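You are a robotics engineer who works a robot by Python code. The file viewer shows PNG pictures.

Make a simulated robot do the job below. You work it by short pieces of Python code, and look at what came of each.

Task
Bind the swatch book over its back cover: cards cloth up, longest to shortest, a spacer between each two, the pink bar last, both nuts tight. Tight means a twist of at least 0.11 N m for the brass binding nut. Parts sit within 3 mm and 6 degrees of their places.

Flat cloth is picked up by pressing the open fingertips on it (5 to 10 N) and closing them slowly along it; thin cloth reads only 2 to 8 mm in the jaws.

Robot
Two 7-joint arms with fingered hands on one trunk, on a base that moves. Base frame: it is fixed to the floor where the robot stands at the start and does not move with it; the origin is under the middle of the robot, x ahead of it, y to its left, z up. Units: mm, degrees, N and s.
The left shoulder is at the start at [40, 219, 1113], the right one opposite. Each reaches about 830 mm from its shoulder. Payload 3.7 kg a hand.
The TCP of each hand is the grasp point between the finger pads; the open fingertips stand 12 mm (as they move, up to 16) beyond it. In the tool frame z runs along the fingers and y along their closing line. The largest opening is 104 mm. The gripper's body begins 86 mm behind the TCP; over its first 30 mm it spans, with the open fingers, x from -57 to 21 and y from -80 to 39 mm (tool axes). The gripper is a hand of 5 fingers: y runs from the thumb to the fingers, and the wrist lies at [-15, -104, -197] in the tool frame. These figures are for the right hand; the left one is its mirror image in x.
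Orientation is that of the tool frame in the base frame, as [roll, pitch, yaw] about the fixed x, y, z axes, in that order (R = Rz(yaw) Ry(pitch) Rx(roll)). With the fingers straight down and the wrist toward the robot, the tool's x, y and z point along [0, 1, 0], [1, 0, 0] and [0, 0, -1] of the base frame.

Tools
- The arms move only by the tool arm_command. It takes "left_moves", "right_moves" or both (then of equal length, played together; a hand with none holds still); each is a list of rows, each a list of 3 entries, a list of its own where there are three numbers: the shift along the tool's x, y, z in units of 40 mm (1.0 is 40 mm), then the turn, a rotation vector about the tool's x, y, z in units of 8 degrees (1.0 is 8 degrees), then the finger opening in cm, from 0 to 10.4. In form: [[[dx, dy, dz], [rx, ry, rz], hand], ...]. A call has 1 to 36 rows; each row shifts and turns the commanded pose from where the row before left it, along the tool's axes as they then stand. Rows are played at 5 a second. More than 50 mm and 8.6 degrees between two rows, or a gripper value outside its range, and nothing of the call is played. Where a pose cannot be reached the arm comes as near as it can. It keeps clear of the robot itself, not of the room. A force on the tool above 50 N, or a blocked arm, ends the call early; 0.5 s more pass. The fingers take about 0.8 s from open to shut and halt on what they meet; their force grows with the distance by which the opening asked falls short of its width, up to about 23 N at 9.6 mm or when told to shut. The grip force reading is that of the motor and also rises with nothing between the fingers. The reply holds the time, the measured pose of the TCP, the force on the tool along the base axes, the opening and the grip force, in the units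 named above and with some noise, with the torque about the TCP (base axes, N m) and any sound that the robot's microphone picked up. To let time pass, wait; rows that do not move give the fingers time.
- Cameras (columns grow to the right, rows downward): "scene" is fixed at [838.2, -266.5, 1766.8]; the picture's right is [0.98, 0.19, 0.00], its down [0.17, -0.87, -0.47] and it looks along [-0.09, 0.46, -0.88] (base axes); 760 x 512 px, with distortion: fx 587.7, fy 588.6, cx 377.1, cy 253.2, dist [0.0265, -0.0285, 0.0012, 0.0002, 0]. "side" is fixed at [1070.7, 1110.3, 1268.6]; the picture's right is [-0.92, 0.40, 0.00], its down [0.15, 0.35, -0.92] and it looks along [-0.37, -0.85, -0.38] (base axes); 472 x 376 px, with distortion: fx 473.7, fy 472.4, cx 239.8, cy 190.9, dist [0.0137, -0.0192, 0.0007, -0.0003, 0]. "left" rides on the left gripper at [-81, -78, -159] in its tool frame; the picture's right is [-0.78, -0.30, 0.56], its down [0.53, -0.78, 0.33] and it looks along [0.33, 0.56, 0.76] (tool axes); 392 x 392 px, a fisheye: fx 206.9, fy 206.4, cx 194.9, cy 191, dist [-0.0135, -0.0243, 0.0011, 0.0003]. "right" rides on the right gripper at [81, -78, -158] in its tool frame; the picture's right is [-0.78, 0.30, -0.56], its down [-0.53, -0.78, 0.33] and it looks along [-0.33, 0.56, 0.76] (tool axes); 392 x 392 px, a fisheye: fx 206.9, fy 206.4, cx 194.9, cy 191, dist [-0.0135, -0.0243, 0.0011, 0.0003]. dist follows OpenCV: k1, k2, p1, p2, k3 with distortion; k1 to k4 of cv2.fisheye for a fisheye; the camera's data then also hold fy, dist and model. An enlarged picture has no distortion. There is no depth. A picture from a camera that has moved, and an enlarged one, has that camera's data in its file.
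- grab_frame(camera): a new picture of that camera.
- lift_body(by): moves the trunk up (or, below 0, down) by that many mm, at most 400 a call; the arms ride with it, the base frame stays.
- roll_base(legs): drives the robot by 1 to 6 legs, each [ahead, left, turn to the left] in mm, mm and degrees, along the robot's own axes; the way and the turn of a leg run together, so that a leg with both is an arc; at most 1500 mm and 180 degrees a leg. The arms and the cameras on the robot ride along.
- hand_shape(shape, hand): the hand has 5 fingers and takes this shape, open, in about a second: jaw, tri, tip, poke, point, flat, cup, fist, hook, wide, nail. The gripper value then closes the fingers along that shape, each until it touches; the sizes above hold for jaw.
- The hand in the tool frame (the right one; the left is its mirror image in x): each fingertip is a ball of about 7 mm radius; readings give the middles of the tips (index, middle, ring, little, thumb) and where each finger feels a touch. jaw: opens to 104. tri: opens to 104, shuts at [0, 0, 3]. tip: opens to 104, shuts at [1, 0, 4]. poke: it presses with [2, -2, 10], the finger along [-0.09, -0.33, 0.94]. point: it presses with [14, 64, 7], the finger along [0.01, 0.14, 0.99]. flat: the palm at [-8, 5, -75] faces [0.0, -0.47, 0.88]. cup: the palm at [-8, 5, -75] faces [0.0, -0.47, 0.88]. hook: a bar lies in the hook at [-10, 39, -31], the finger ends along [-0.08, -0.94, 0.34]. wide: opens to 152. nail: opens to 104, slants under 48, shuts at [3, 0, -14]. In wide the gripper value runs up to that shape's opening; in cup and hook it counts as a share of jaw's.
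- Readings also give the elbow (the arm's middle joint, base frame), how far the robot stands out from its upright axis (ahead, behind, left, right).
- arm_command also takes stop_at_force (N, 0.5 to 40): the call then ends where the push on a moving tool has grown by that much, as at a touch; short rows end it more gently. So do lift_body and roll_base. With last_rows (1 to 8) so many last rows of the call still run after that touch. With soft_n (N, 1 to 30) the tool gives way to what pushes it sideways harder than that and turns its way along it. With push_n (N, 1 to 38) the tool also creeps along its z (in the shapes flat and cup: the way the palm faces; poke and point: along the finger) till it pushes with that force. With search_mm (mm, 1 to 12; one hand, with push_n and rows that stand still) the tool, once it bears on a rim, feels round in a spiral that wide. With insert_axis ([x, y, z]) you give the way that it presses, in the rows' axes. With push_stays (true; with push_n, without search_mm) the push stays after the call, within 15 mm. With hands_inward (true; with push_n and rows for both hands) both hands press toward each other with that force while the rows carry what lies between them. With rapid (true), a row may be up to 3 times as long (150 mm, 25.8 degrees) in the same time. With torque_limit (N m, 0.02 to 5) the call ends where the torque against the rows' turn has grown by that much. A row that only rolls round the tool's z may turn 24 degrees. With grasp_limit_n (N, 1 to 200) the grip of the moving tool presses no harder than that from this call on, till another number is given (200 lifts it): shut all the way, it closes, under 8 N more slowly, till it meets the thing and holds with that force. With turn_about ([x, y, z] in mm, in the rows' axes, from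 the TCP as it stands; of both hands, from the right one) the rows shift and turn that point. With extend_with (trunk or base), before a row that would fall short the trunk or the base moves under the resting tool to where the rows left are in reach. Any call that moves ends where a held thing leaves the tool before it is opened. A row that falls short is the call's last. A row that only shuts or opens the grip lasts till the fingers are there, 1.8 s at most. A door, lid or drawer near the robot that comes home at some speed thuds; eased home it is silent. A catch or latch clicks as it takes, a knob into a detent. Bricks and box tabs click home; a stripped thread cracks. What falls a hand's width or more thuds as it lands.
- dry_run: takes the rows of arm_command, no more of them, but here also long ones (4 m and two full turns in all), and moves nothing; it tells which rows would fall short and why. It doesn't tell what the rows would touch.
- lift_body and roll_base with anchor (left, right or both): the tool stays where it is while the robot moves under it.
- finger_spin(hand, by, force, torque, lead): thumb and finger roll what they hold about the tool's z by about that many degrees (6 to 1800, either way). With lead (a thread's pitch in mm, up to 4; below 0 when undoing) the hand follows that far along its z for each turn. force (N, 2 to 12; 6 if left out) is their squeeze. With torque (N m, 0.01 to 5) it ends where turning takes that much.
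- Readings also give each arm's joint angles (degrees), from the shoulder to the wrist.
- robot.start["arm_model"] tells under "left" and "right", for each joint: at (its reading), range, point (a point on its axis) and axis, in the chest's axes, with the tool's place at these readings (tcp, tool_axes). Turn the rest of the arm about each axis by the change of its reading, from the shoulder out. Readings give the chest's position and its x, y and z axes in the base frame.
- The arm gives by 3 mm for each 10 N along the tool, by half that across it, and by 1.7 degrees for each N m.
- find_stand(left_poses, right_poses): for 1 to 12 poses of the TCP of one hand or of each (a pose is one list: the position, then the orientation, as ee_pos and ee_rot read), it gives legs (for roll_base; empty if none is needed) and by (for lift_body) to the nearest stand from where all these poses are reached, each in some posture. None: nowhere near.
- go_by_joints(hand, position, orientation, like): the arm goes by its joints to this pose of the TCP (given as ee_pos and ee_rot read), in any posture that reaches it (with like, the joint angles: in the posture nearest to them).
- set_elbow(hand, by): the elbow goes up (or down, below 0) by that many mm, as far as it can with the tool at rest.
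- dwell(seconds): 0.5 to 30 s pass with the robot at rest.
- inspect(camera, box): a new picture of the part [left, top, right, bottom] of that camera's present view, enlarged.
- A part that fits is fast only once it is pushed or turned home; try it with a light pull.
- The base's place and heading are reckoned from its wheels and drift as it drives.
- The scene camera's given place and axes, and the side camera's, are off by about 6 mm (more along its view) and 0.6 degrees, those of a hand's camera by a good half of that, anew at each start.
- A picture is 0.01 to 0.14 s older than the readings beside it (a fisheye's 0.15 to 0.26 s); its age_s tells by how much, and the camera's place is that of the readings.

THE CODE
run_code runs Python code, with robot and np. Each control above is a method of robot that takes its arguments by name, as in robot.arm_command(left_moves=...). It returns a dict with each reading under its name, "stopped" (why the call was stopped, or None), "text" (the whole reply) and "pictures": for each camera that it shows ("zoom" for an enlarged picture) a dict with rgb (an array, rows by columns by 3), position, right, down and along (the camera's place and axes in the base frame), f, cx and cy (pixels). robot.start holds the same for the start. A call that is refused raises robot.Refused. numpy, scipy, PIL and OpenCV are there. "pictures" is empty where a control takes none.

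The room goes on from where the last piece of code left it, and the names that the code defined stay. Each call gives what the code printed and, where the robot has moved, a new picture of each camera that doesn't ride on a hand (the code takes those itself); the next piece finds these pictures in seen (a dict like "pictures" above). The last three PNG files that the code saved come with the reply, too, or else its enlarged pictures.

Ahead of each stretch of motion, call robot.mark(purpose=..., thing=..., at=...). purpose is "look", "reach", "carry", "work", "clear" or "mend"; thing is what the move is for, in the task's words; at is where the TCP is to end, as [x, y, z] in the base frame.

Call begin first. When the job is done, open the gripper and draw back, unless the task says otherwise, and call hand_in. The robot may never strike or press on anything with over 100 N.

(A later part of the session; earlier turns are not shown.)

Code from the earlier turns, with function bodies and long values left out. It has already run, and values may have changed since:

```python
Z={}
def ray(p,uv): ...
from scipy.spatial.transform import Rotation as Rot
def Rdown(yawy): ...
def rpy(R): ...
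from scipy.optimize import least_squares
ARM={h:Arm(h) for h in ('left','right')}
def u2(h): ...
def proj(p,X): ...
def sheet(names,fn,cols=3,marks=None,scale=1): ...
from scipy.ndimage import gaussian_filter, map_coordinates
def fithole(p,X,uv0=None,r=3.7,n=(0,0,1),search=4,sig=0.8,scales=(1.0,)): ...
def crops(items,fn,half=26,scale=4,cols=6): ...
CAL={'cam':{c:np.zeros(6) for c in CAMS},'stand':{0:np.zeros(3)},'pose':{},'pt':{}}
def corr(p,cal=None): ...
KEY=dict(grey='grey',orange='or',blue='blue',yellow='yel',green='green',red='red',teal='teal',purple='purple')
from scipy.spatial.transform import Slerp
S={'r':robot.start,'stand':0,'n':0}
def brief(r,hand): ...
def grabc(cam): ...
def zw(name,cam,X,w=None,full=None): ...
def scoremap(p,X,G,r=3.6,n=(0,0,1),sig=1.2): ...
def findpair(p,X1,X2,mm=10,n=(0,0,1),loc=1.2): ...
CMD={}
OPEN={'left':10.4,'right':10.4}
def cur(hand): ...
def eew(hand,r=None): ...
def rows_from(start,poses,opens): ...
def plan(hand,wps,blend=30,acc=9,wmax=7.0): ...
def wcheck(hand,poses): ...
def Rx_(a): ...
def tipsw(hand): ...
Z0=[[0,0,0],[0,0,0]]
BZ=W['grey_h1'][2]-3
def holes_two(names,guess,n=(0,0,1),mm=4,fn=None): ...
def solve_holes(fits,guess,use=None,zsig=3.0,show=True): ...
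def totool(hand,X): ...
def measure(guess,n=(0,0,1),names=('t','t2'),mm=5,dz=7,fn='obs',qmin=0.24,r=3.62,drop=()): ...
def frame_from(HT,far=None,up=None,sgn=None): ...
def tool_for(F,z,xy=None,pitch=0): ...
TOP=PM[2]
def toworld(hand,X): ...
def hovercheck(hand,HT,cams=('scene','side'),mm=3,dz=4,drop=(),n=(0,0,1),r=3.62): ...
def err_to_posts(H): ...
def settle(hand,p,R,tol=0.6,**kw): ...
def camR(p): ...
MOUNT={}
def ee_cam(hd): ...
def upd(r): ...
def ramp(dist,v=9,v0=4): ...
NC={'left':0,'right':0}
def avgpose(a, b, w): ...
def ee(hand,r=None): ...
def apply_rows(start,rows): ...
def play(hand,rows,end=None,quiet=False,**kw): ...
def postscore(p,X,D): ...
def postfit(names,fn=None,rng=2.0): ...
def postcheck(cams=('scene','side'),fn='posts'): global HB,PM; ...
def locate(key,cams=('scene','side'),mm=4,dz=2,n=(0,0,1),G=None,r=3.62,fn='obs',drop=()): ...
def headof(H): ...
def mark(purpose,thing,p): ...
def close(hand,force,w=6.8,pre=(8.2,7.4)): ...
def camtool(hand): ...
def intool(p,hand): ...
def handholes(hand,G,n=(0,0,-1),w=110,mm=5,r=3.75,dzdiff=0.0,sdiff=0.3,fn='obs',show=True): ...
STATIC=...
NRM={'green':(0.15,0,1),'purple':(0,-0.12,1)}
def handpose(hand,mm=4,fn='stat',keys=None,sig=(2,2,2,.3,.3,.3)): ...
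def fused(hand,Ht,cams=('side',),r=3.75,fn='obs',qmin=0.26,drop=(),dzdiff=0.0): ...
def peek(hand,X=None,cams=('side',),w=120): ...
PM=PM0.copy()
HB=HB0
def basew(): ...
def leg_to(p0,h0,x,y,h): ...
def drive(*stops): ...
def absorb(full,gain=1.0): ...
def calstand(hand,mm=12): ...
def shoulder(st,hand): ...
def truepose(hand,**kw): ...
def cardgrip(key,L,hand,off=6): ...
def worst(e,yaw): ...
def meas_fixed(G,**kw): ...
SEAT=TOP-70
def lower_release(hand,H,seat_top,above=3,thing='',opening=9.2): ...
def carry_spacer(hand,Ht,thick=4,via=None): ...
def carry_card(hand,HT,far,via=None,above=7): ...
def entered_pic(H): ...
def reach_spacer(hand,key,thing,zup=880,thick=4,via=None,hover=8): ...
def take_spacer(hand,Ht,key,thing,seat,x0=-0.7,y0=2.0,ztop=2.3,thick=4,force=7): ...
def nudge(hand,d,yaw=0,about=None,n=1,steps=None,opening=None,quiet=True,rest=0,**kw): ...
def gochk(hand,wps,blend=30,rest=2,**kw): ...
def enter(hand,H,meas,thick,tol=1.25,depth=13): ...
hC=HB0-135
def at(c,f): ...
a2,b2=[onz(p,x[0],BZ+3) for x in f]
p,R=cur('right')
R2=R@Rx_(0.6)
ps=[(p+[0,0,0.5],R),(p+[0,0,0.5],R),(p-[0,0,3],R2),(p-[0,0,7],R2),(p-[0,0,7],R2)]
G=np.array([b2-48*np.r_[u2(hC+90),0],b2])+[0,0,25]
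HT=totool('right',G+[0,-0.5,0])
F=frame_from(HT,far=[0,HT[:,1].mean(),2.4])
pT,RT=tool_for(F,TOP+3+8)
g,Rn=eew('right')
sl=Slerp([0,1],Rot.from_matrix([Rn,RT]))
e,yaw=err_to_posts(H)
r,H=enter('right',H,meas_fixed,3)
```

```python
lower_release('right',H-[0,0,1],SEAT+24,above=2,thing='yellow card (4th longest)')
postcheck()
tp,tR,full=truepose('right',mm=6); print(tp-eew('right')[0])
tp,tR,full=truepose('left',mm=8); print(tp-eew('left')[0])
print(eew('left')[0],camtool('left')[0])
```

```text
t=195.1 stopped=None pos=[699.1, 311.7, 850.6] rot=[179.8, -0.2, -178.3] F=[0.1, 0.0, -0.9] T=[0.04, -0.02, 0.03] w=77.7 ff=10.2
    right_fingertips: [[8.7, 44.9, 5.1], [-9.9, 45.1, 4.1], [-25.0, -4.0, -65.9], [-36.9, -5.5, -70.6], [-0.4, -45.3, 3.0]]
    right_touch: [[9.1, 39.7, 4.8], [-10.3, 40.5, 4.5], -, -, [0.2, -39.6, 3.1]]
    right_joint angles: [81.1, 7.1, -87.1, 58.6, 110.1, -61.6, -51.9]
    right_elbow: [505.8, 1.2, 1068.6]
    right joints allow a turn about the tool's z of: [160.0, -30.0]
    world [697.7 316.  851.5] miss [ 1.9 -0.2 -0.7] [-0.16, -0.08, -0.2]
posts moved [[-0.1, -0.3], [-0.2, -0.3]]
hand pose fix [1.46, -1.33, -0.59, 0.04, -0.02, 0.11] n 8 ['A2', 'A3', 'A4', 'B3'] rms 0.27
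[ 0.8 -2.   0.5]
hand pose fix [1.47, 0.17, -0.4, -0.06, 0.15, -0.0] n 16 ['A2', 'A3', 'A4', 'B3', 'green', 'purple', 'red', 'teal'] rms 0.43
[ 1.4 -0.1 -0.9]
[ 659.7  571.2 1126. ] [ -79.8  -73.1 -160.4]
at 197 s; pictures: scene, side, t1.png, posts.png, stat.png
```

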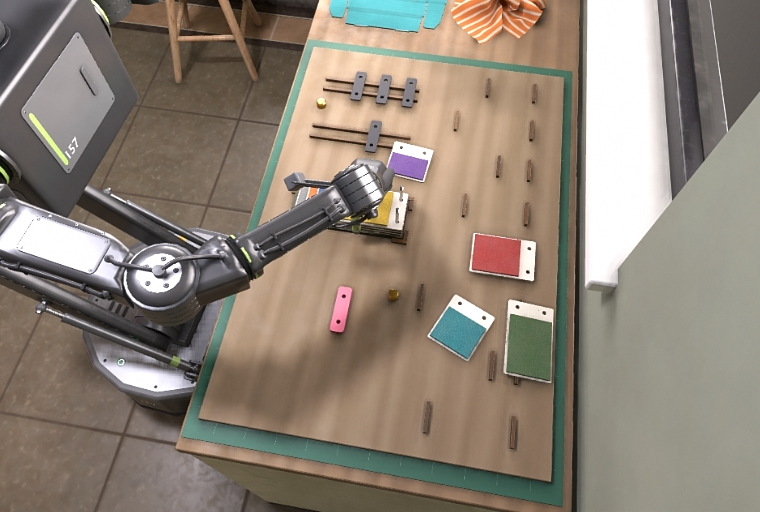

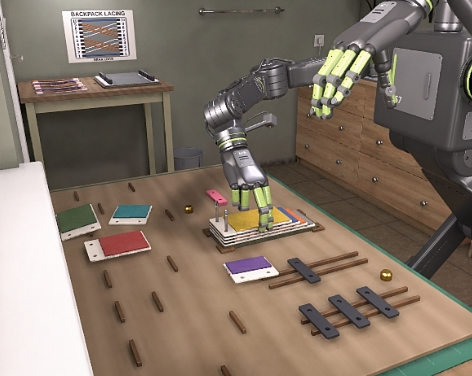

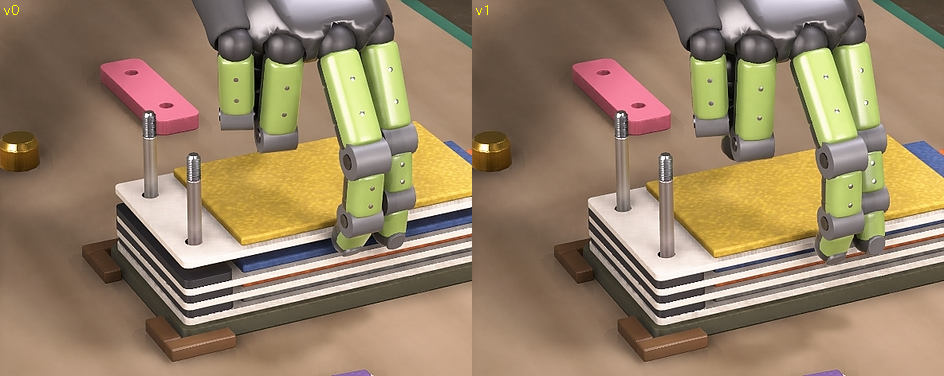

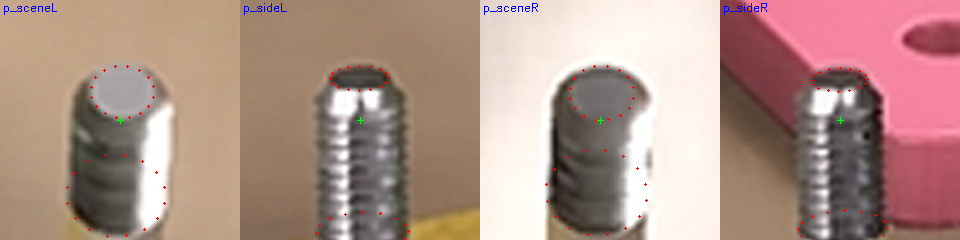

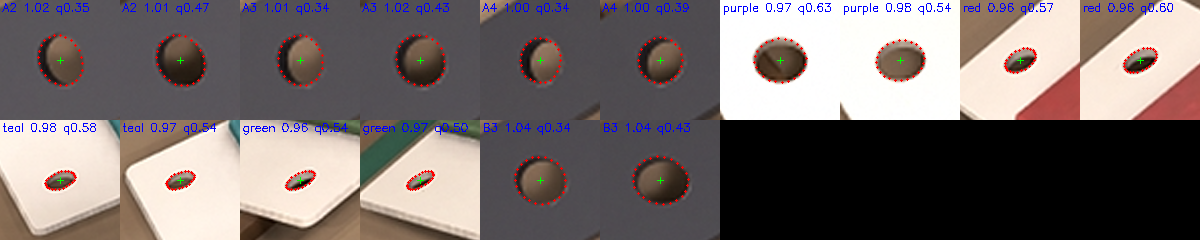

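```python
CAL['stand'][S['stand']][:2]+=[1.3,-0.6]
def play2(rl,rr,**kw):
    n=max(len(rl),len(rr)); rl=rl+[Z0+[rl[-1][2]]]*(n-len(rl)); rr=rr+[Z0+[rr[-1][2]]]*(n-len(rr)); assert n<=36
    pred={'left':apply_rows(cur('left'),rl),'right':apply_rows(cur('right'),rr)}
    r=upd(robot.arm_command(left_moves=rl,right_moves=rr,**kw)); S['n']+=1; OPEN['left']=rl[-1][2]; OPEN['right']=rr[-1][2]
    for hd in pred:
        m=ee(hd); ok=not r['stopped'] and 'out of reach' not in r['text'] and np.linalg.norm(m[0]-pred[hd][0])<4
        if ok: NC[hd]+=1; CMD[hd]=avgpose(pred[hd],m,max(.15,1/(NC[hd]+1)))
        else: NC[hd]=0; CMD.pop(hd,None)
        brief(r,hd); print('    world',eew(hd)[0],'miss',m[0]-pred[hd][0])
    return r
H=STATIC['A2'][::-1]; c=H.mean(0); Rg=Rdown(headof(H)-90)@Rx_(-0.4); aim=np.r_[c[:2],c[2]-2+3.9]-Rg[:,1]*1.0
mark('reach','fourth spacer',aim)
r=upd(robot.hand_shape(shape='tri',hand='left')); S['n']+=1; print(r['left_fingertips'])
g,Rn=eew('right')
rr,pr_=plan('right',[(g+[-4,-3,60],Rn,9.2,22),([580,20,1000],Rdown(25),9.2,38)],blend=30); print(wcheck('right',pr_))
rl,pl_=plan('left',[(aim+[0,-3,60],Rg,9.1,34),(aim+[0,0,9],Rg,9.1,12)],blend=25); print(wcheck('left',pl_))
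r=play2(rl+[Z0+[9.1]]*2,rr)
Gt=totool('left',H[::-1]); Ht,f,q=handholes('left',Gt,dzdiff=Gt[1,2]-Gt[0,2],sdiff=0.15,mm=7); print('by readings',Gt)
sheet(['hh'],'t',scale=2,marks={'hh':list(proj(intool(Z['hh'],'left'),np.array(r['left_fingertips'])[[0,1,4]]))})
```

```text
[[-9.2, 58.3, 3.6], [9.0, 58.2, 4.3], [24.8, -6.6, -52.1], [36.7, -9.4, -57.2], [0.4, -59.5, 2.0]]
wrist dist 318..552 ik err 0.0 qmin [ 78.   7. -81.  59.  82. -73. -50.] qmax [ 87.  69. -69. 125. 104. -65.  29.]
True
wrist dist 405..496 ik err 0.0 qmin [  53.   63.  -65.   79.   77. -100.  -82.] qmax [ 95.  78. -49. 105. 117. -73.  32.]
True
t=202.9 stopped=None pos=[627.9, 621.2, 836.8] rot=[179.9, 0.2, 1.2] F=[0.2, 0.8, 0.0] T=[0.03, 0.0, 0.03] w=90.0 ff=0.0
    left_mean force: [0.07, -0.08, -0.12]
    left_fingertips: [[-9.1, 51.8, 4.2], [8.6, 53.0, 4.2], [24.8, -8.7, -54.3], [36.4, -8.1, -60.9], [0.0, -53.6, 3.1]]
    left_joint angles: [41.3, 64.3, -35.0, 79.5, 106.1, -88.5, -79.3]
    left_elbow: [348.1, 750.2, 1016.4]
    left joints allow a turn about the tool's z of: [110.0, -220.0]
    right joints allow a turn about the tool's z of: [160.0, -190.0]
    world [627.3 626.  835.9] miss [-0.5 -0.4  0.8]
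t=202.9 stopped=None pos=[579.4, 15.9, 998.9] rot=[180.0, -0.3, 115.1] F=[-0.9, 0.2, 1.1] T=[0.04, -0.02, -0.03] w=92.4 ff=0.0
    right_mean force: [-0.13, 0.1, 0.01]
    right_fingertips: [[9.9, 53.7, 4.0], [-9.0, 53.1, 4.0], [-25.1, -6.0, -54.9], [-36.3, -8.3, -61.5], [-0.3, -53.7, 3.4]]
    right_joint angles: [108.3, 70.2, -93.7, 124.9, 85.7, -64.5, 29.6]
    right_elbow: [296.2, -258.6, 1152.5]
    left joints allow a turn about the tool's z of: [110.0, -220.0]
    right joints allow a turn about the tool's z of: [160.0, -190.0]
    world [579.8  20.4 998.9] miss [-0.2  0.4 -1.1]
hand cam holes (tool) [[0.84, -20.78, 10.49], [0.79, 27.22, 10.54]] sd [0.31, 0.24, 0.62, 0.27, 0.26, 0.56]
by readings [[  0.6 -23.5  11.7]
 [  0.4  24.5  11.7]]
at 203 s; pictures: scene, side, obs.png, t.png
```

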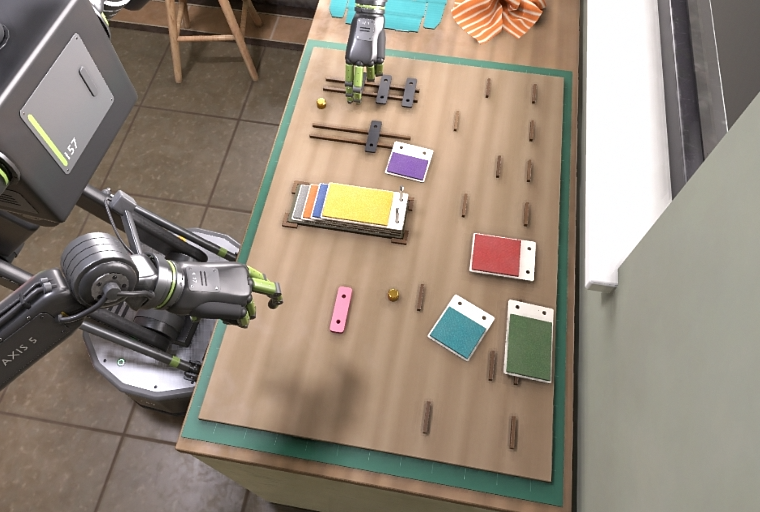

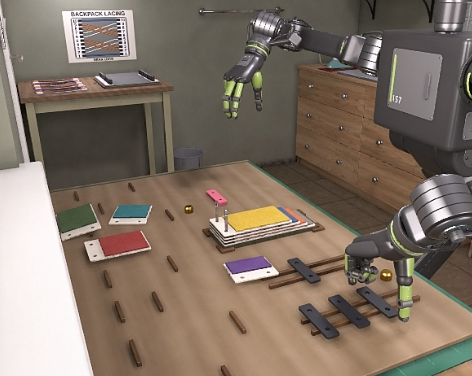

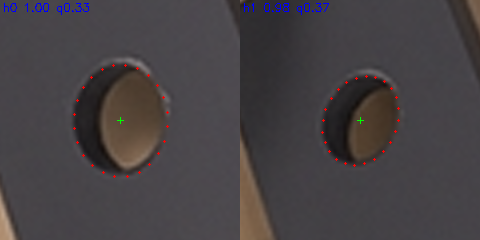

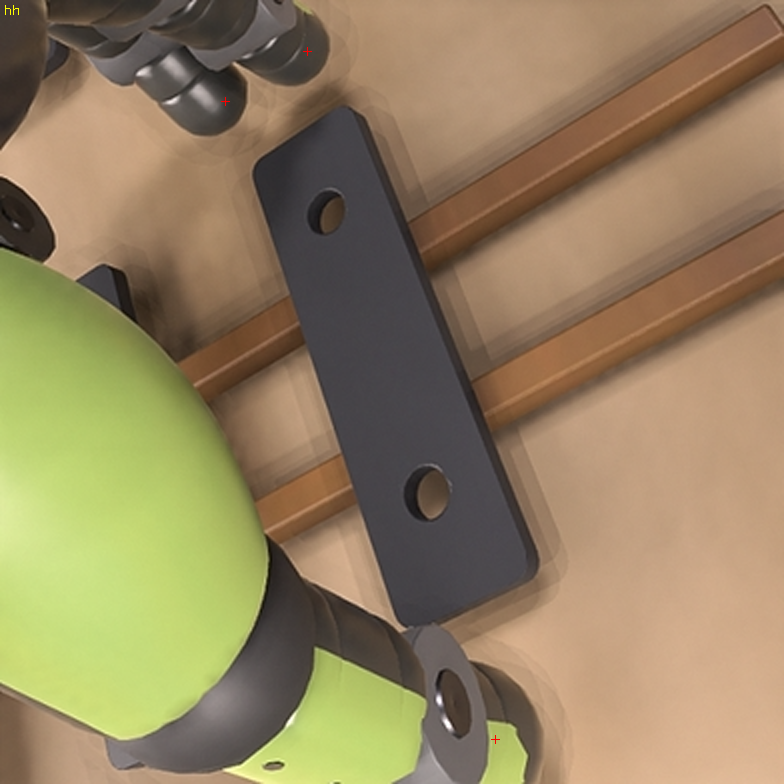

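```python
CAL['cam']['left'][:3]+=MOUNT['left'][1].T@np.array([-1.3,-0.8,1.5])
Ht,f,q=handholes('left',Gt,dzdiff=Gt[1,2]-Gt[0,2],sdiff=0.15,mm=7)
Ht=take_spacer('left',Ht,'A2','fourth spacer',SEAT+28,x0=0.6)
sheet(['hh'],'t',scale=2,marks={'hh':list(proj(intool(Z['hh'],'left'),np.array(S['r']['left_fingertips'])[[0,1,4]]))})
```

```text
hand cam holes (tool) [[-0.3, -21.53, 12.27], [-0.44, 26.47, 12.31]] sd [0.31, 0.24, 0.62, 0.27, 0.26, 0.56]
t=205.5 stopped=None pos=[625.8, 622.6, 826.7] rot=[179.8, 0.2, 1.2] F=[0.4, 0.2, -0.2] T=[0.01, 0.01, 0.0] w=76.6 ff=7.2
    left_mean force: [-0.3, 0.19, 0.31]
    left_fingertips: [[-9.0, 45.9, 3.9], [9.2, 46.3, 4.0], [24.5, -6.8, -63.2], [36.0, -7.3, -68.6], [-0.2, -45.4, 3.1]]
    left_touch: [[-8.4, 41.7, 3.7], [8.6, 40.5, 3.8], -, -, [-0.2, -39.8, 3.8]]
    left_joint angles: [40.3, 63.9, -35.1, 79.0, 105.8, -87.7, -80.2]
    left_elbow: [348.3, 748.1, 1012.0]
    left joints allow a turn about the tool's z of: [110.0, -220.0]
    world [627.4 626.4 826.4] miss [0.3 0.3 0.7] [0.06, 0.03, 0.02]
t=206.8 stopped=None pos=[627.2, 623.6, 848.7] rot=[179.9, 0.2, 1.2] F=[0.5, 0.7, 0.8] T=[0.0, -0.04, -0.01] w=76.6 ff=7.3
    left_fingertips: [[-9.0, 45.9, 3.9], [9.2, 46.3, 4.0], [25.1, -5.1, -65.2], [37.0, -6.3, -71.3], [-0.2, -45.4, 3.1]]
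    left_touch: [[-7.6, 40.6, 3.9], [9.0, 40.3, 4.0], -, -, [-0.2, -39.2, 1.8]]
    left_joint angles: [42.3, 64.8, -34.3, 80.3, 106.4, -89.9, -78.0]
    left_elbow: [351.5, 753.8, 1015.7]
    left joints allow a turn about the tool's z of: [110.0, -220.0]
    world [627.2 627.5 848.3] miss [-0.   1.4  0.4] [0.12, 0.0, 0.09]
hand cam holes (tool) [[1.54, -22.14, 3.58], [0.95, 25.86, 3.58]] sd [0.42, 0.29, 0.79, 0.3, 0.3, 0.58]
at 207 s; pictures: scene, side, obs.png, t.png
```

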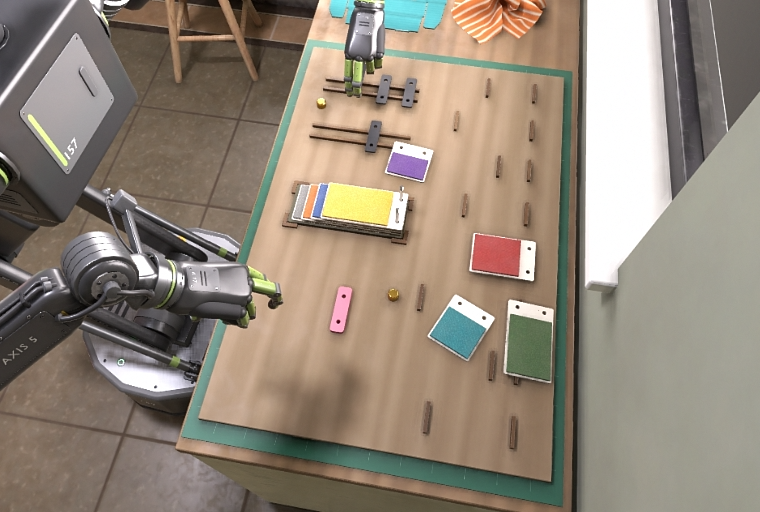

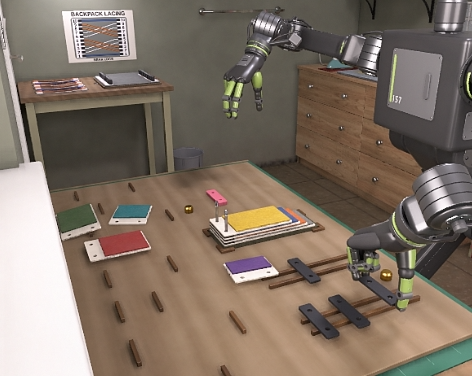

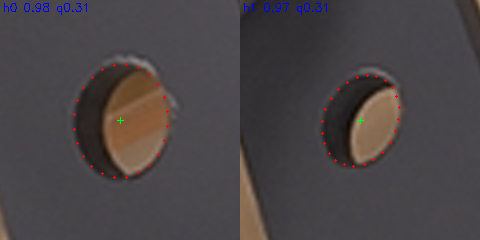

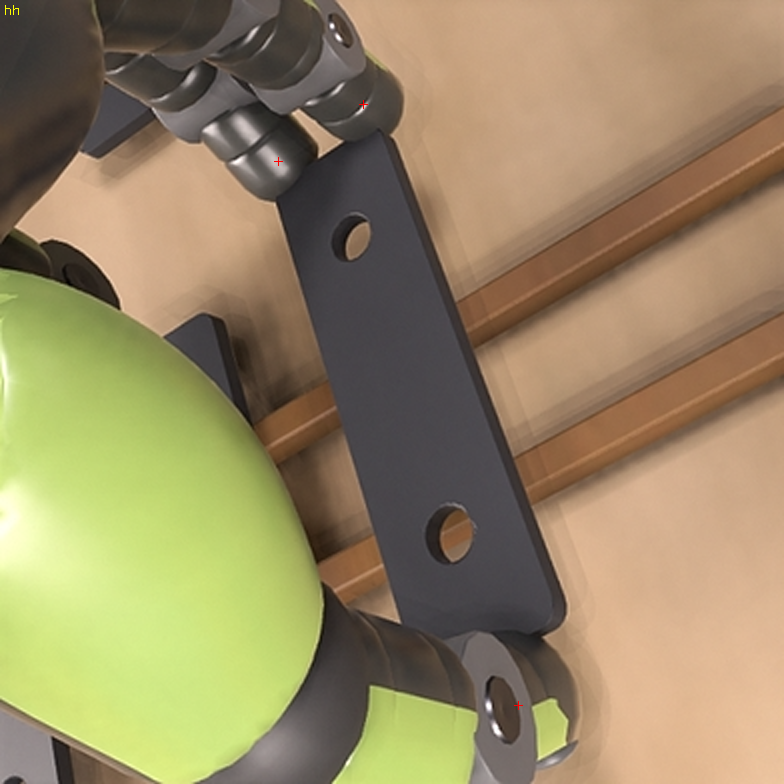

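```python
r=carry_spacer('left',Ht)
H=fused('left',Ht,cams=('side','scene')); e,yaw=err_to_posts(H)
sheet(['hh','v0','v1'],'t',cols=2)
```

```text
wrist dist 487..562 ik err 0.0 qmin [ 45.  21. -64.  54.  98. -89. -78.] qmax [ 78.  65. -38.  82. 110. -79. -55.]
hand pose fix [0.28, 2.01, 0.35, -0.11, -0.03, -0.08] n 2 ['pink'] rms 0.25
hand camera alone [[766.13, 342.25, 901.02], [767.4, 294.26, 901.18]] [('hh', 0), ('hh', 1), ('v0', 0), ('v0', 1)]
holes [[765.32, 342.8, 902.7], [766.7, 294.94, 902.5]] n 4 res px [-0.1, 0.2, -0.1, -0.4, 0.3, 0.1, -0.1, 0.2] sd [0.07, 0.07, 0.1, 0.07, 0.09, 0.1]
holes minus posts: dx -2.71 dy 0.74 dz 13.05 yaw 0.62, height diff -0.20
at 212 s; pictures: scene, side, stat.png, obs.png, t.png
```

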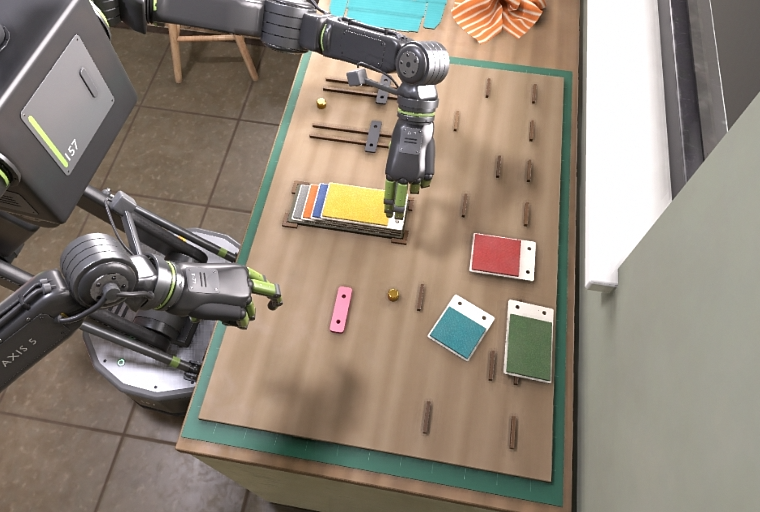

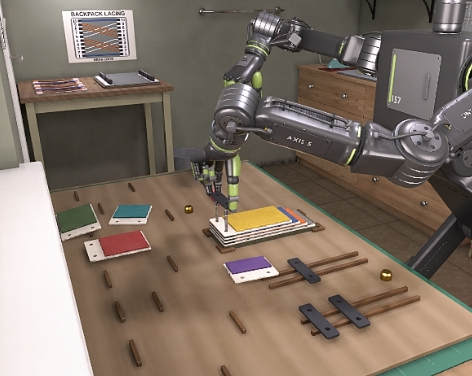

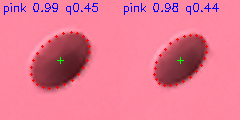

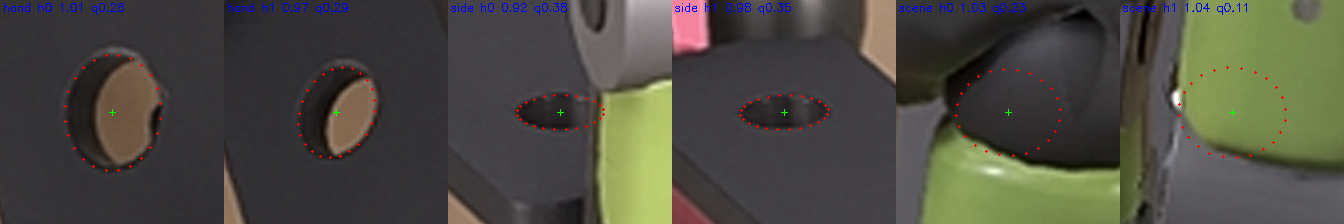

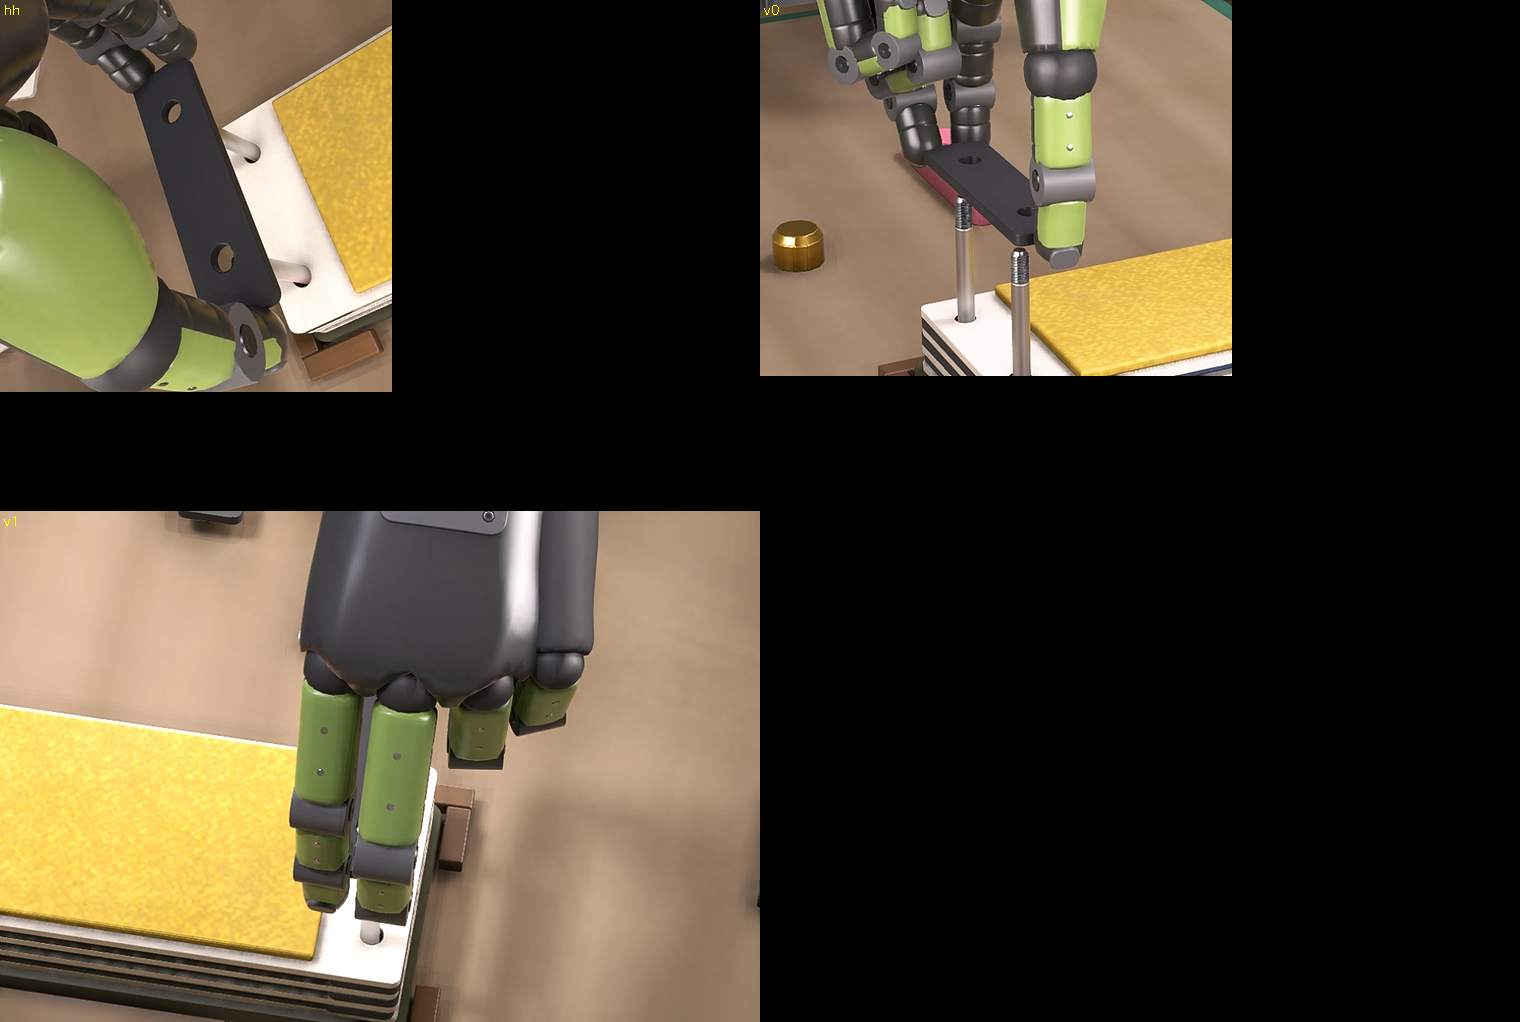

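```python
def postaxis(p,X,zlo,zhi,rng=3.0):
    """lateral offset of a post's shaft from X, across the view; returns the image points of its axis"""
    v=X-p['position']; s=np.cross(v,[0,0,1.]); s/=np.linalg.norm(s); zs=np.linspace(zlo,zhi,24)
    g=np.log(p['rgb'].astype(float)+25); G=[(gaussian_filter(g[...,c],.9,order=(0,1)),gaussian_filter(g[...,c],.9,order=(1,0))) for c in range(3)]
    A=np.array([[X[0],X[1],z] for z in zs]); uv=proj(p,A); t=uv[-1]-uv[0]; nn=np.array([t[1],-t[0]])/np.linalg.norm(t)
    def edge(o):
        q=proj(p,A+o*s); co=[q[:,1],q[:,0]]
        return np.sqrt(np.sqrt(sum((map_coordinates(gx,co,order=1)*nn[0]+map_coordinates(gy,co,order=1)*nn[1])**2 for gx,gy in G))+1e-3).mean()
    os_=np.arange(-rng-3,rng+3.01,.05); E=np.array([edge(o) for o in os_]); k=120
    sc=np.sqrt(E[:-k]*E[k:]); i=sc.argmax(); o=os_[i]+3
    return o,s,sc[i],np.vstack([proj(p,A+(o-3)*s),proj(p,A+(o+3)*s)]),proj(p,A.mean(0)+o*s)
STACK={'top':SEAT+24}
def postsxy(): return [PM+s*24*np.r_[u2(HB+90),0] for s in(-1,1)]
_hp=handpose
def handpose(hand,mm=4,fn='stat',keys=None,sig=(2,2,2,.3,.3,.3),posts=None):
    full=grabc(hand); CAL['pose'].pop(full['pose'],None); pc=corr(full); ob=[]; it=[]; pob=[]
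    for k in (keys or STATIC):
        X=STATIC[k]; uv=proj(pc,X)
        if np.linalg.norm(uv-[195,191],axis=1).max()>186 or uv.min()<12 or uv.max()>380: continue
        nm='st_'+k; zw(nm,hand,X.mean(0),w=max(44,np.abs(uv[0]-uv[1]).max()*1.7),full=full); p=corr(Z[nm]); dark=k[0] in 'AB'
        for j,(u,s,q,E) in enumerate(findpair(p,X[0],X[1],mm,n=NRM.get(k,(0,0,1)))):
            ppm=p['f']/((X[j]-p['position'])@p['along'])
            if q>(0.27 if dark else 0.33): ob.append((Z[nm],X[j],u,max(.35,.07*ppm)*(2.5 if dark else 1),k)); it.append((f'{k} {s:.2f} q{q:.2f}',p,u,E))
    def res(v):
        CAL['pose'][full['pose']]=v; r=[(proj(corr(p),X)-u)/sg for p,X,u,sg,k in ob]
        for p,X,u in pob:
            o,d=ray(corr(p),u); n=np.cross(d,[0,0,1.]); r.append([(X-o)@n/np.linalg.norm(n)/0.1])
        return np.r_[np.concatenate(r+[[]]),v/np.array(sig)]
    s=least_squares(res,np.zeros(6),loss='soft_l1',f_scale=1.5); res(s.x)
    if posts:
        for j,X in enumerate(postsxy()):
            nm='pst%d'%j; zw(nm,hand,[X[0],X[1],np.mean(posts)],w=50,full=full); p=corr(Z[nm]); o,sd_,q,E,u=postaxis(p,X,*posts)
            print('  post',j,'offset %.2f q %.2f'%(o,q)); it.append((f'post q{q:.2f}',p,u,E))
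            if q>0.16: pob.append((Z[nm],X,u))
        s=least_squares(res,s.x,loss='soft_l1',f_scale=1.5); res(s.x)
    print('hand pose fix',np.round(s.x,2).tolist(),'n',len(ob),len(pob),sorted({o[4] for o in ob}),'rms',round(float(np.sqrt(np.mean(s.fun[:-6]**2))),2) if len(s.fun)>6 else None)
    if fn and it: crops(it,fn,half=50,scale=2,cols=7)
    return full
def fused(hand,Ht,cams=('side',),r=3.75,fn='obs',qmin=0.24,drop=(),thick=4):
    zb=eew(hand)[0][2]-2-thick
    handpose(hand,posts=(STACK['top']+3,max(STACK['top']+7,min(zb-20,TOP-13))))
    Ht2,f,q=handholes(hand,Ht,r=r,fn=None,show=False,mm=2.5,dzdiff=Ht[1,2]-Ht[0,2]); pw=corr(Z['hh']); o,R=camtool(hand)
    Rw=np.column_stack([pw['right'],pw['down'],pw['along']]); G=(Ht2-o)@R@Rw.T+pw['position']
    fits={'hh':f}; it=[(f'hand h{j} {x[1]:.2f} q{x[2]:.2f}',q,x[0],x[3]) for j,x in enumerate(f)]; names=['hh']
    for i,c in enumerate(cams):
        nm='v%d'%i; p=corr(zw(nm,c,G.mean(0))); ff=[]; names.append(nm)
        for j in(0,1):
            d=G[j]-pw['position']; d/=np.linalg.norm(d); Xs=G[j]+np.outer(np.arange(-3.5,3.51,.15),d); sc=scoremap(p,G[j],proj(p,Xs)-proj(p,G[j]),r=r,sig=1.0)
            x=fithole(p,Xs[sc.argmax()],r=r,search=3); ff.append(x); it.append((f'{c} h{j} {x[1]:.2f} q{x[2]:.2f}',p,x[0],x[3]))
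        fits[nm]=ff
    crops(it,fn,half=28,scale=4,cols=6)
    use={(nm,j) for nm in fits for j in(0,1) if (fits[nm][j][2]>qmin or nm=='hh') and (nm,j) not in drop}
    print('hand camera alone',np.round(G,2).tolist(),sorted(use))
    H=solve_holes(fits,G,use=use,zsig=1.0)
    sheet(names,'t',marks={nm:[proj(corr(Z[nm]),X) for X in postsxy()] for nm in names})
    return H
H=fused('left',Ht,drop={('v0',0)}); e,yaw=err_to_posts(H)
```

```text
post 0 offset 0.60 q 0.31
  post 1 offset 0.80 q 0.26
hand pose fix [0.41, 2.54, 1.71, -0.01, -0.0, -0.09] n 2 2 ['pink'] rms 0.05
hand camera alone [[766.15, 343.05, 902.25], [767.42, 295.06, 902.32]] [('hh', 0), ('hh', 1), ('v0', 1)]
holes [[765.49, 343.46, 903.54], [766.99, 295.51, 902.93]] n 3 res px [0.0, 0.0, 0.4, 0.0, -0.4, -0.2] sd [0.26, 0.13, 0.48, 0.07, 0.12, 0.11]
holes minus posts: dx -2.48 dy 1.35 dz 13.68 yaw 0.76, height diff -0.61
at 212 s; pictures: stat.png, obs.png, t.png
```

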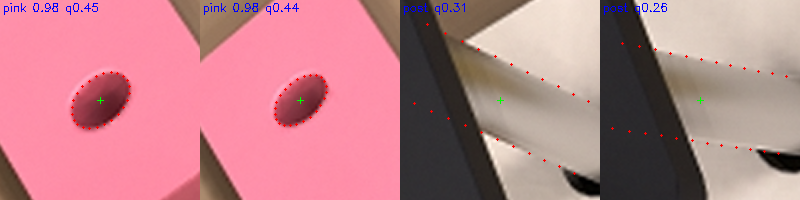

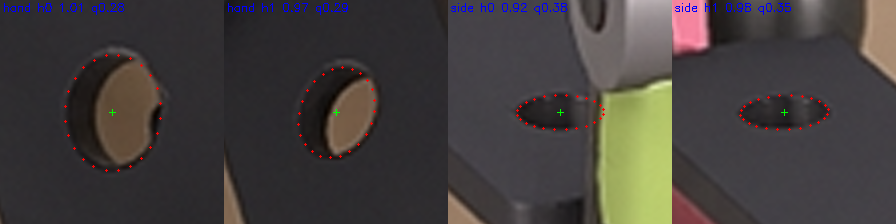

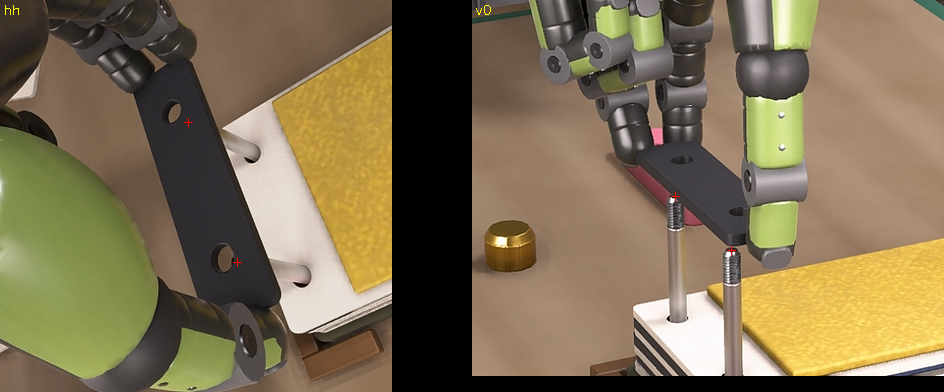

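```python
import inspect as _i
print(H,Ht,STACK,SEAT,TOP)
print(err_to_posts(H))
```

```text
[[765.5 343.5 903.5]
 [767.  295.5 902.9]] [[  1.5 -22.1   3.6]
 [  1.   25.9   3.6]] {'top': np.float64(843.5549358897113)} 819.5549358897113 889.5549358897113
holes minus posts: dx -2.48 dy 1.35 dz 13.68 yaw 0.76, height diff -0.61
(array([-2.5,  1.4, 13.7]), np.float64(0.7615044410311782))
at 212 s; pictures: none, as the robot has not moved
```

```python
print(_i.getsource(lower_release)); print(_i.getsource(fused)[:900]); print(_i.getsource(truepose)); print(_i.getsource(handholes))
r,H=enter('left',H,lambda G:fused('left',Ht,drop={('v0',0)}),4); peek('left')
```

```text
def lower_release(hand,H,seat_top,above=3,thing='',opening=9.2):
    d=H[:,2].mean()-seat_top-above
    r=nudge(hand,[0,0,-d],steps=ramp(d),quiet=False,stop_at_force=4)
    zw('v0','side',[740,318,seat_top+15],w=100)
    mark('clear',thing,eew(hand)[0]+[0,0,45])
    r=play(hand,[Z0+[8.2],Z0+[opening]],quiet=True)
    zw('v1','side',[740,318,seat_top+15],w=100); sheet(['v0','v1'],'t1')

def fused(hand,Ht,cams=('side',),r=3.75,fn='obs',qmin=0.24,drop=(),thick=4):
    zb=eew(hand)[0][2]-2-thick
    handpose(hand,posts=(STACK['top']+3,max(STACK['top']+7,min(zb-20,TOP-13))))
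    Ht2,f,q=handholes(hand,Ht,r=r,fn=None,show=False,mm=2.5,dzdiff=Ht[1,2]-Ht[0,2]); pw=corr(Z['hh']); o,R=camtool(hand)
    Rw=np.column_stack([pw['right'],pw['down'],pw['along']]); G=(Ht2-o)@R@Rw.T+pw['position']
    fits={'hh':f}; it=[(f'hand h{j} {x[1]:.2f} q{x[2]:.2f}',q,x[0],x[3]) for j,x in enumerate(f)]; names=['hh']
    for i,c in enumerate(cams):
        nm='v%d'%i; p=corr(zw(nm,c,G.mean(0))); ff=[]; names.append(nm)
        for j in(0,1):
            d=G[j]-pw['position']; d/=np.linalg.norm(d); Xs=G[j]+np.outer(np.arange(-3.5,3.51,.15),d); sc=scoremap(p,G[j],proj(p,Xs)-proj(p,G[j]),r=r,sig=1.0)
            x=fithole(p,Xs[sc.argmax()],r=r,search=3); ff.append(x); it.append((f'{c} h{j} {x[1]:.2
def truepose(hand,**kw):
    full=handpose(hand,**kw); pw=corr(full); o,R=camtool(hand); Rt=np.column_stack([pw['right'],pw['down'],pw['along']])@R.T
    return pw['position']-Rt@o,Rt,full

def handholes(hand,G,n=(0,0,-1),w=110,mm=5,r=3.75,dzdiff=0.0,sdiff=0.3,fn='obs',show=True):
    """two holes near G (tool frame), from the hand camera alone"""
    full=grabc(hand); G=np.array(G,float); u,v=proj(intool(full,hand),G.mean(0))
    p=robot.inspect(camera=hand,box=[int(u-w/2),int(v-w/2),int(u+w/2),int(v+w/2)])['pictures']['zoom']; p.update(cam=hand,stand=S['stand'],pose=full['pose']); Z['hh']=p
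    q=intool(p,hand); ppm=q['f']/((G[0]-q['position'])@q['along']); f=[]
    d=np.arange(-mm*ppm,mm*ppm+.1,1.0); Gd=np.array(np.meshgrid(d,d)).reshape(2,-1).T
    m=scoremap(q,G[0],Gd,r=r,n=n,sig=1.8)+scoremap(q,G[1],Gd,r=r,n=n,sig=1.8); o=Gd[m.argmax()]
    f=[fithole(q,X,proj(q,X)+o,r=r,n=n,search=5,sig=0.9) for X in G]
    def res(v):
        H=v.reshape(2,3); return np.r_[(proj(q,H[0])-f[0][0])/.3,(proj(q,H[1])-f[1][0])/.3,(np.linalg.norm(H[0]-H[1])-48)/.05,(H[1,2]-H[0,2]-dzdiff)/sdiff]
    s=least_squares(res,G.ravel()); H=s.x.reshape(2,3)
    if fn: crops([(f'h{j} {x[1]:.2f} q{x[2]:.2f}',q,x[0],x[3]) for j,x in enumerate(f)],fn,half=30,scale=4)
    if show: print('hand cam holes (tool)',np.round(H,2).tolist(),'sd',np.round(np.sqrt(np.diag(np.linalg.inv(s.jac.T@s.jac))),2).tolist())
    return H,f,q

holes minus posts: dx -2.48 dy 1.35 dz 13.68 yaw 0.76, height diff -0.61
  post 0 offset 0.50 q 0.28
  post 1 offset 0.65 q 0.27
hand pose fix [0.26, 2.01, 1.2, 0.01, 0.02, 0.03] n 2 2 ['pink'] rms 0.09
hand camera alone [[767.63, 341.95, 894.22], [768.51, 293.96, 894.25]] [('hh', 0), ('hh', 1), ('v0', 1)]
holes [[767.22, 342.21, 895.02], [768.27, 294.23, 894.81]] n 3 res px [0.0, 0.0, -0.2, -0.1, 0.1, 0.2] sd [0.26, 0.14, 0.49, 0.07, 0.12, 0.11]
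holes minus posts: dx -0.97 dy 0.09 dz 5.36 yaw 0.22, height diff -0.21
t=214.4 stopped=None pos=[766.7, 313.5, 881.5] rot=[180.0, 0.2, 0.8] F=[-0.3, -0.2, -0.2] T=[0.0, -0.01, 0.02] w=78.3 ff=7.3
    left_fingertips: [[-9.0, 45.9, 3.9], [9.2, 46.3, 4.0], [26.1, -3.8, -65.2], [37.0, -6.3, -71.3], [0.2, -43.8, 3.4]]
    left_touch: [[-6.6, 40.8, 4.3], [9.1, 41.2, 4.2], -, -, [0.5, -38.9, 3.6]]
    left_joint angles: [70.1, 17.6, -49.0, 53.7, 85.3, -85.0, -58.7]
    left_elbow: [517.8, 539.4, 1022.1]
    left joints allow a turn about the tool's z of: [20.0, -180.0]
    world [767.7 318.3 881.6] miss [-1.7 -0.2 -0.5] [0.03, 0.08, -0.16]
at 214 s; pictures: scene, side, stat.png, obs.png, t.png
```

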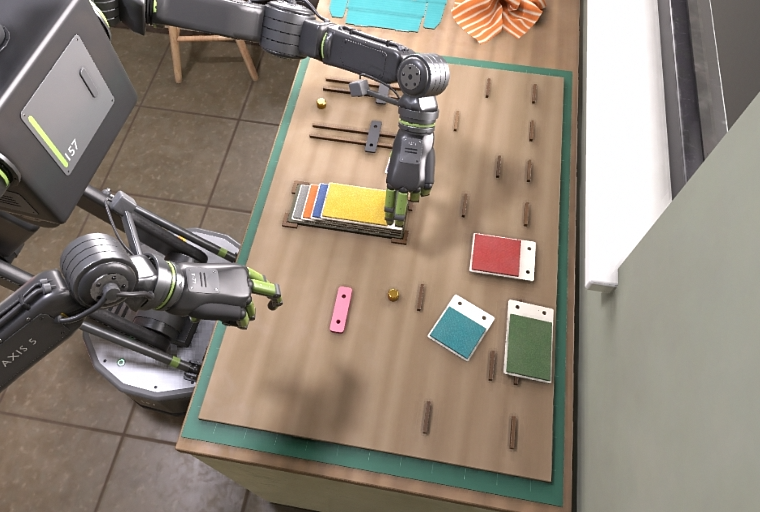

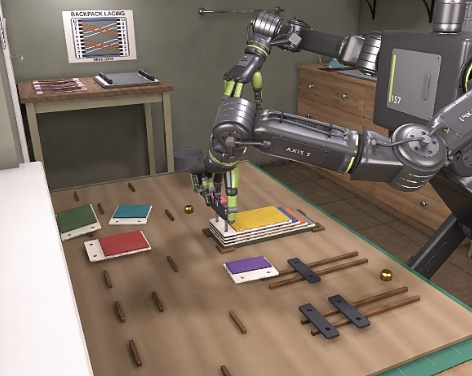

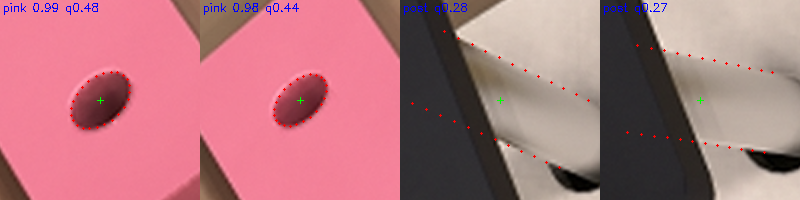

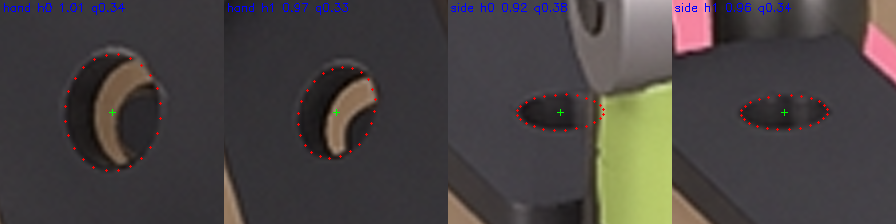

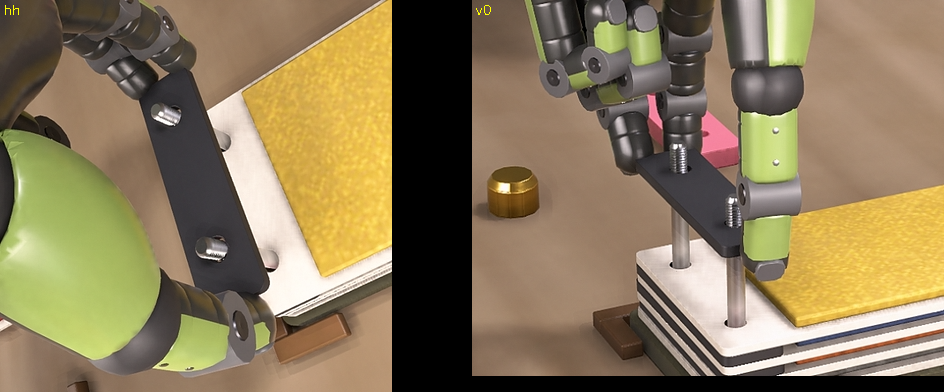

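```python
lower_release('left',H,SEAT+28,above=2.5,thing='fourth spacer'); STACK['top']=SEAT+28
print(eew('left')[0])
```

```text
t=216.2 stopped=None pos=[766.8, 314.2, 852.7] rot=[180.0, 0.2, 0.8] F=[0.9, -0.7, -0.2] T=[-0.02, 0.0, 0.02] w=76.6 ff=6.9
    left_fingertips: [[-9.0, 45.9, 3.9], [9.5, 45.4, 3.1], [26.1, -3.8, -65.2], [37.0, -6.3, -71.3], [-0.7, -43.9, 2.9]]
    left_touch: [[-8.3, 41.3, 4.3], [8.3, 41.5, 3.8], -, -, [-0.4, -39.1, 3.4]]
    left_joint angles: [68.4, 17.7, -51.4, 52.2, 86.4, -81.8, -61.1]
    left_elbow: [514.7, 541.4, 1011.8]
    left joints allow a turn about the tool's z of: [20.0, -180.0]
    world [767.8 318.4 852.3] miss [-1.4 -0.1  0.8] [0.02, 0.13, -0.13]
[767.9 318.4 852.6]
at 218 s; pictures: scene, side, t1.png
```

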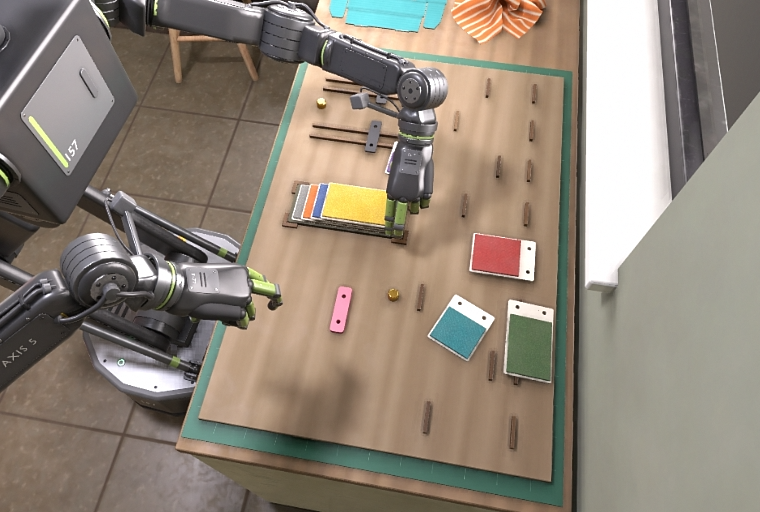

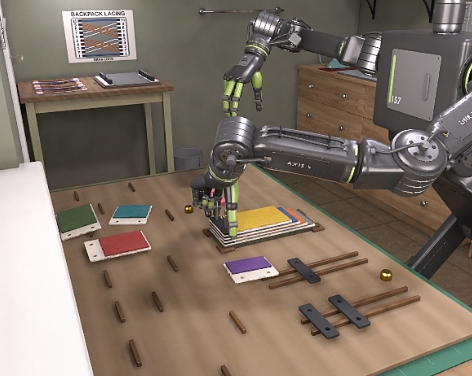

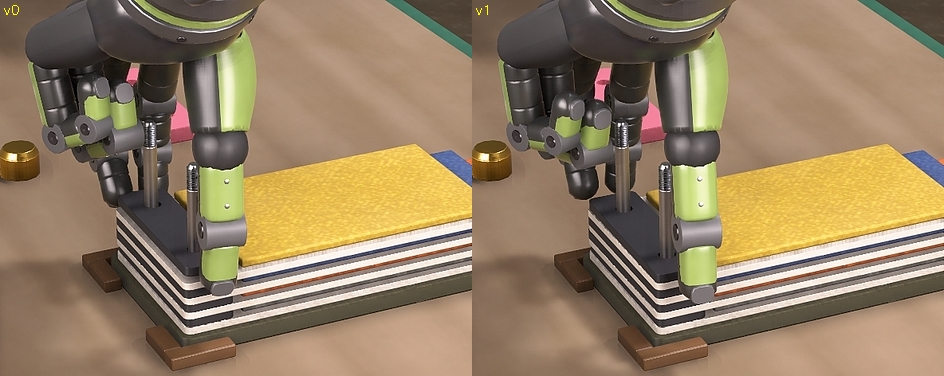

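```python
a=ARM['left']; print({k:v for k,v in a.__dict__.items() if k in('lo','hi','rng','range')})
print(S['r']['stands out'],S['r']['chest position'],S['r']['chest axes'],basew())
print(S['r']['right_elbow'],S['r']['right_joint angles'],eew('right'))
print(KEY,NRM)
```

```text
{'rng': array([[ -66.,  170.],
       [ -23.,  147.],
       [-147.,  147.],
       [   2.,  144.],
       [-164.,  164.],
       [-115.,  115.],
       [-172.,  172.]])}
[661.0, 373.0, 377.0, 578.0] [168.6, 259.9, 1113.0] [[0.9981, -0.0624, -0.0022], [0.0624, 0.9981, 0.0009], [0.0021, -0.0011, 1.0]] (array([ 169.2,  263.5, 1113. ]), np.float64(-3.467819662732417))
[296.4, -259.3, 1153.0] [108.6, 70.1, -93.5, 125.0, 85.6, -64.9, 30.3] (array([579.2,  19.1, 998.2]), array([[-0.4,  0.9, -0. ],
       [ 0.9,  0.4,  0. ],
       [ 0. , -0. , -1. ]]))
{'grey': 'grey', 'orange': 'or', 'blue': 'blue', 'yellow': 'yel', 'green': 'green', 'red': 'red', 'teal': 'teal', 'purple': 'purple'} {'green': (0.15, 0, 1), 'purple': (0, -0.12, 1)}
at 218 s; pictures: none, as the robot has not moved
```

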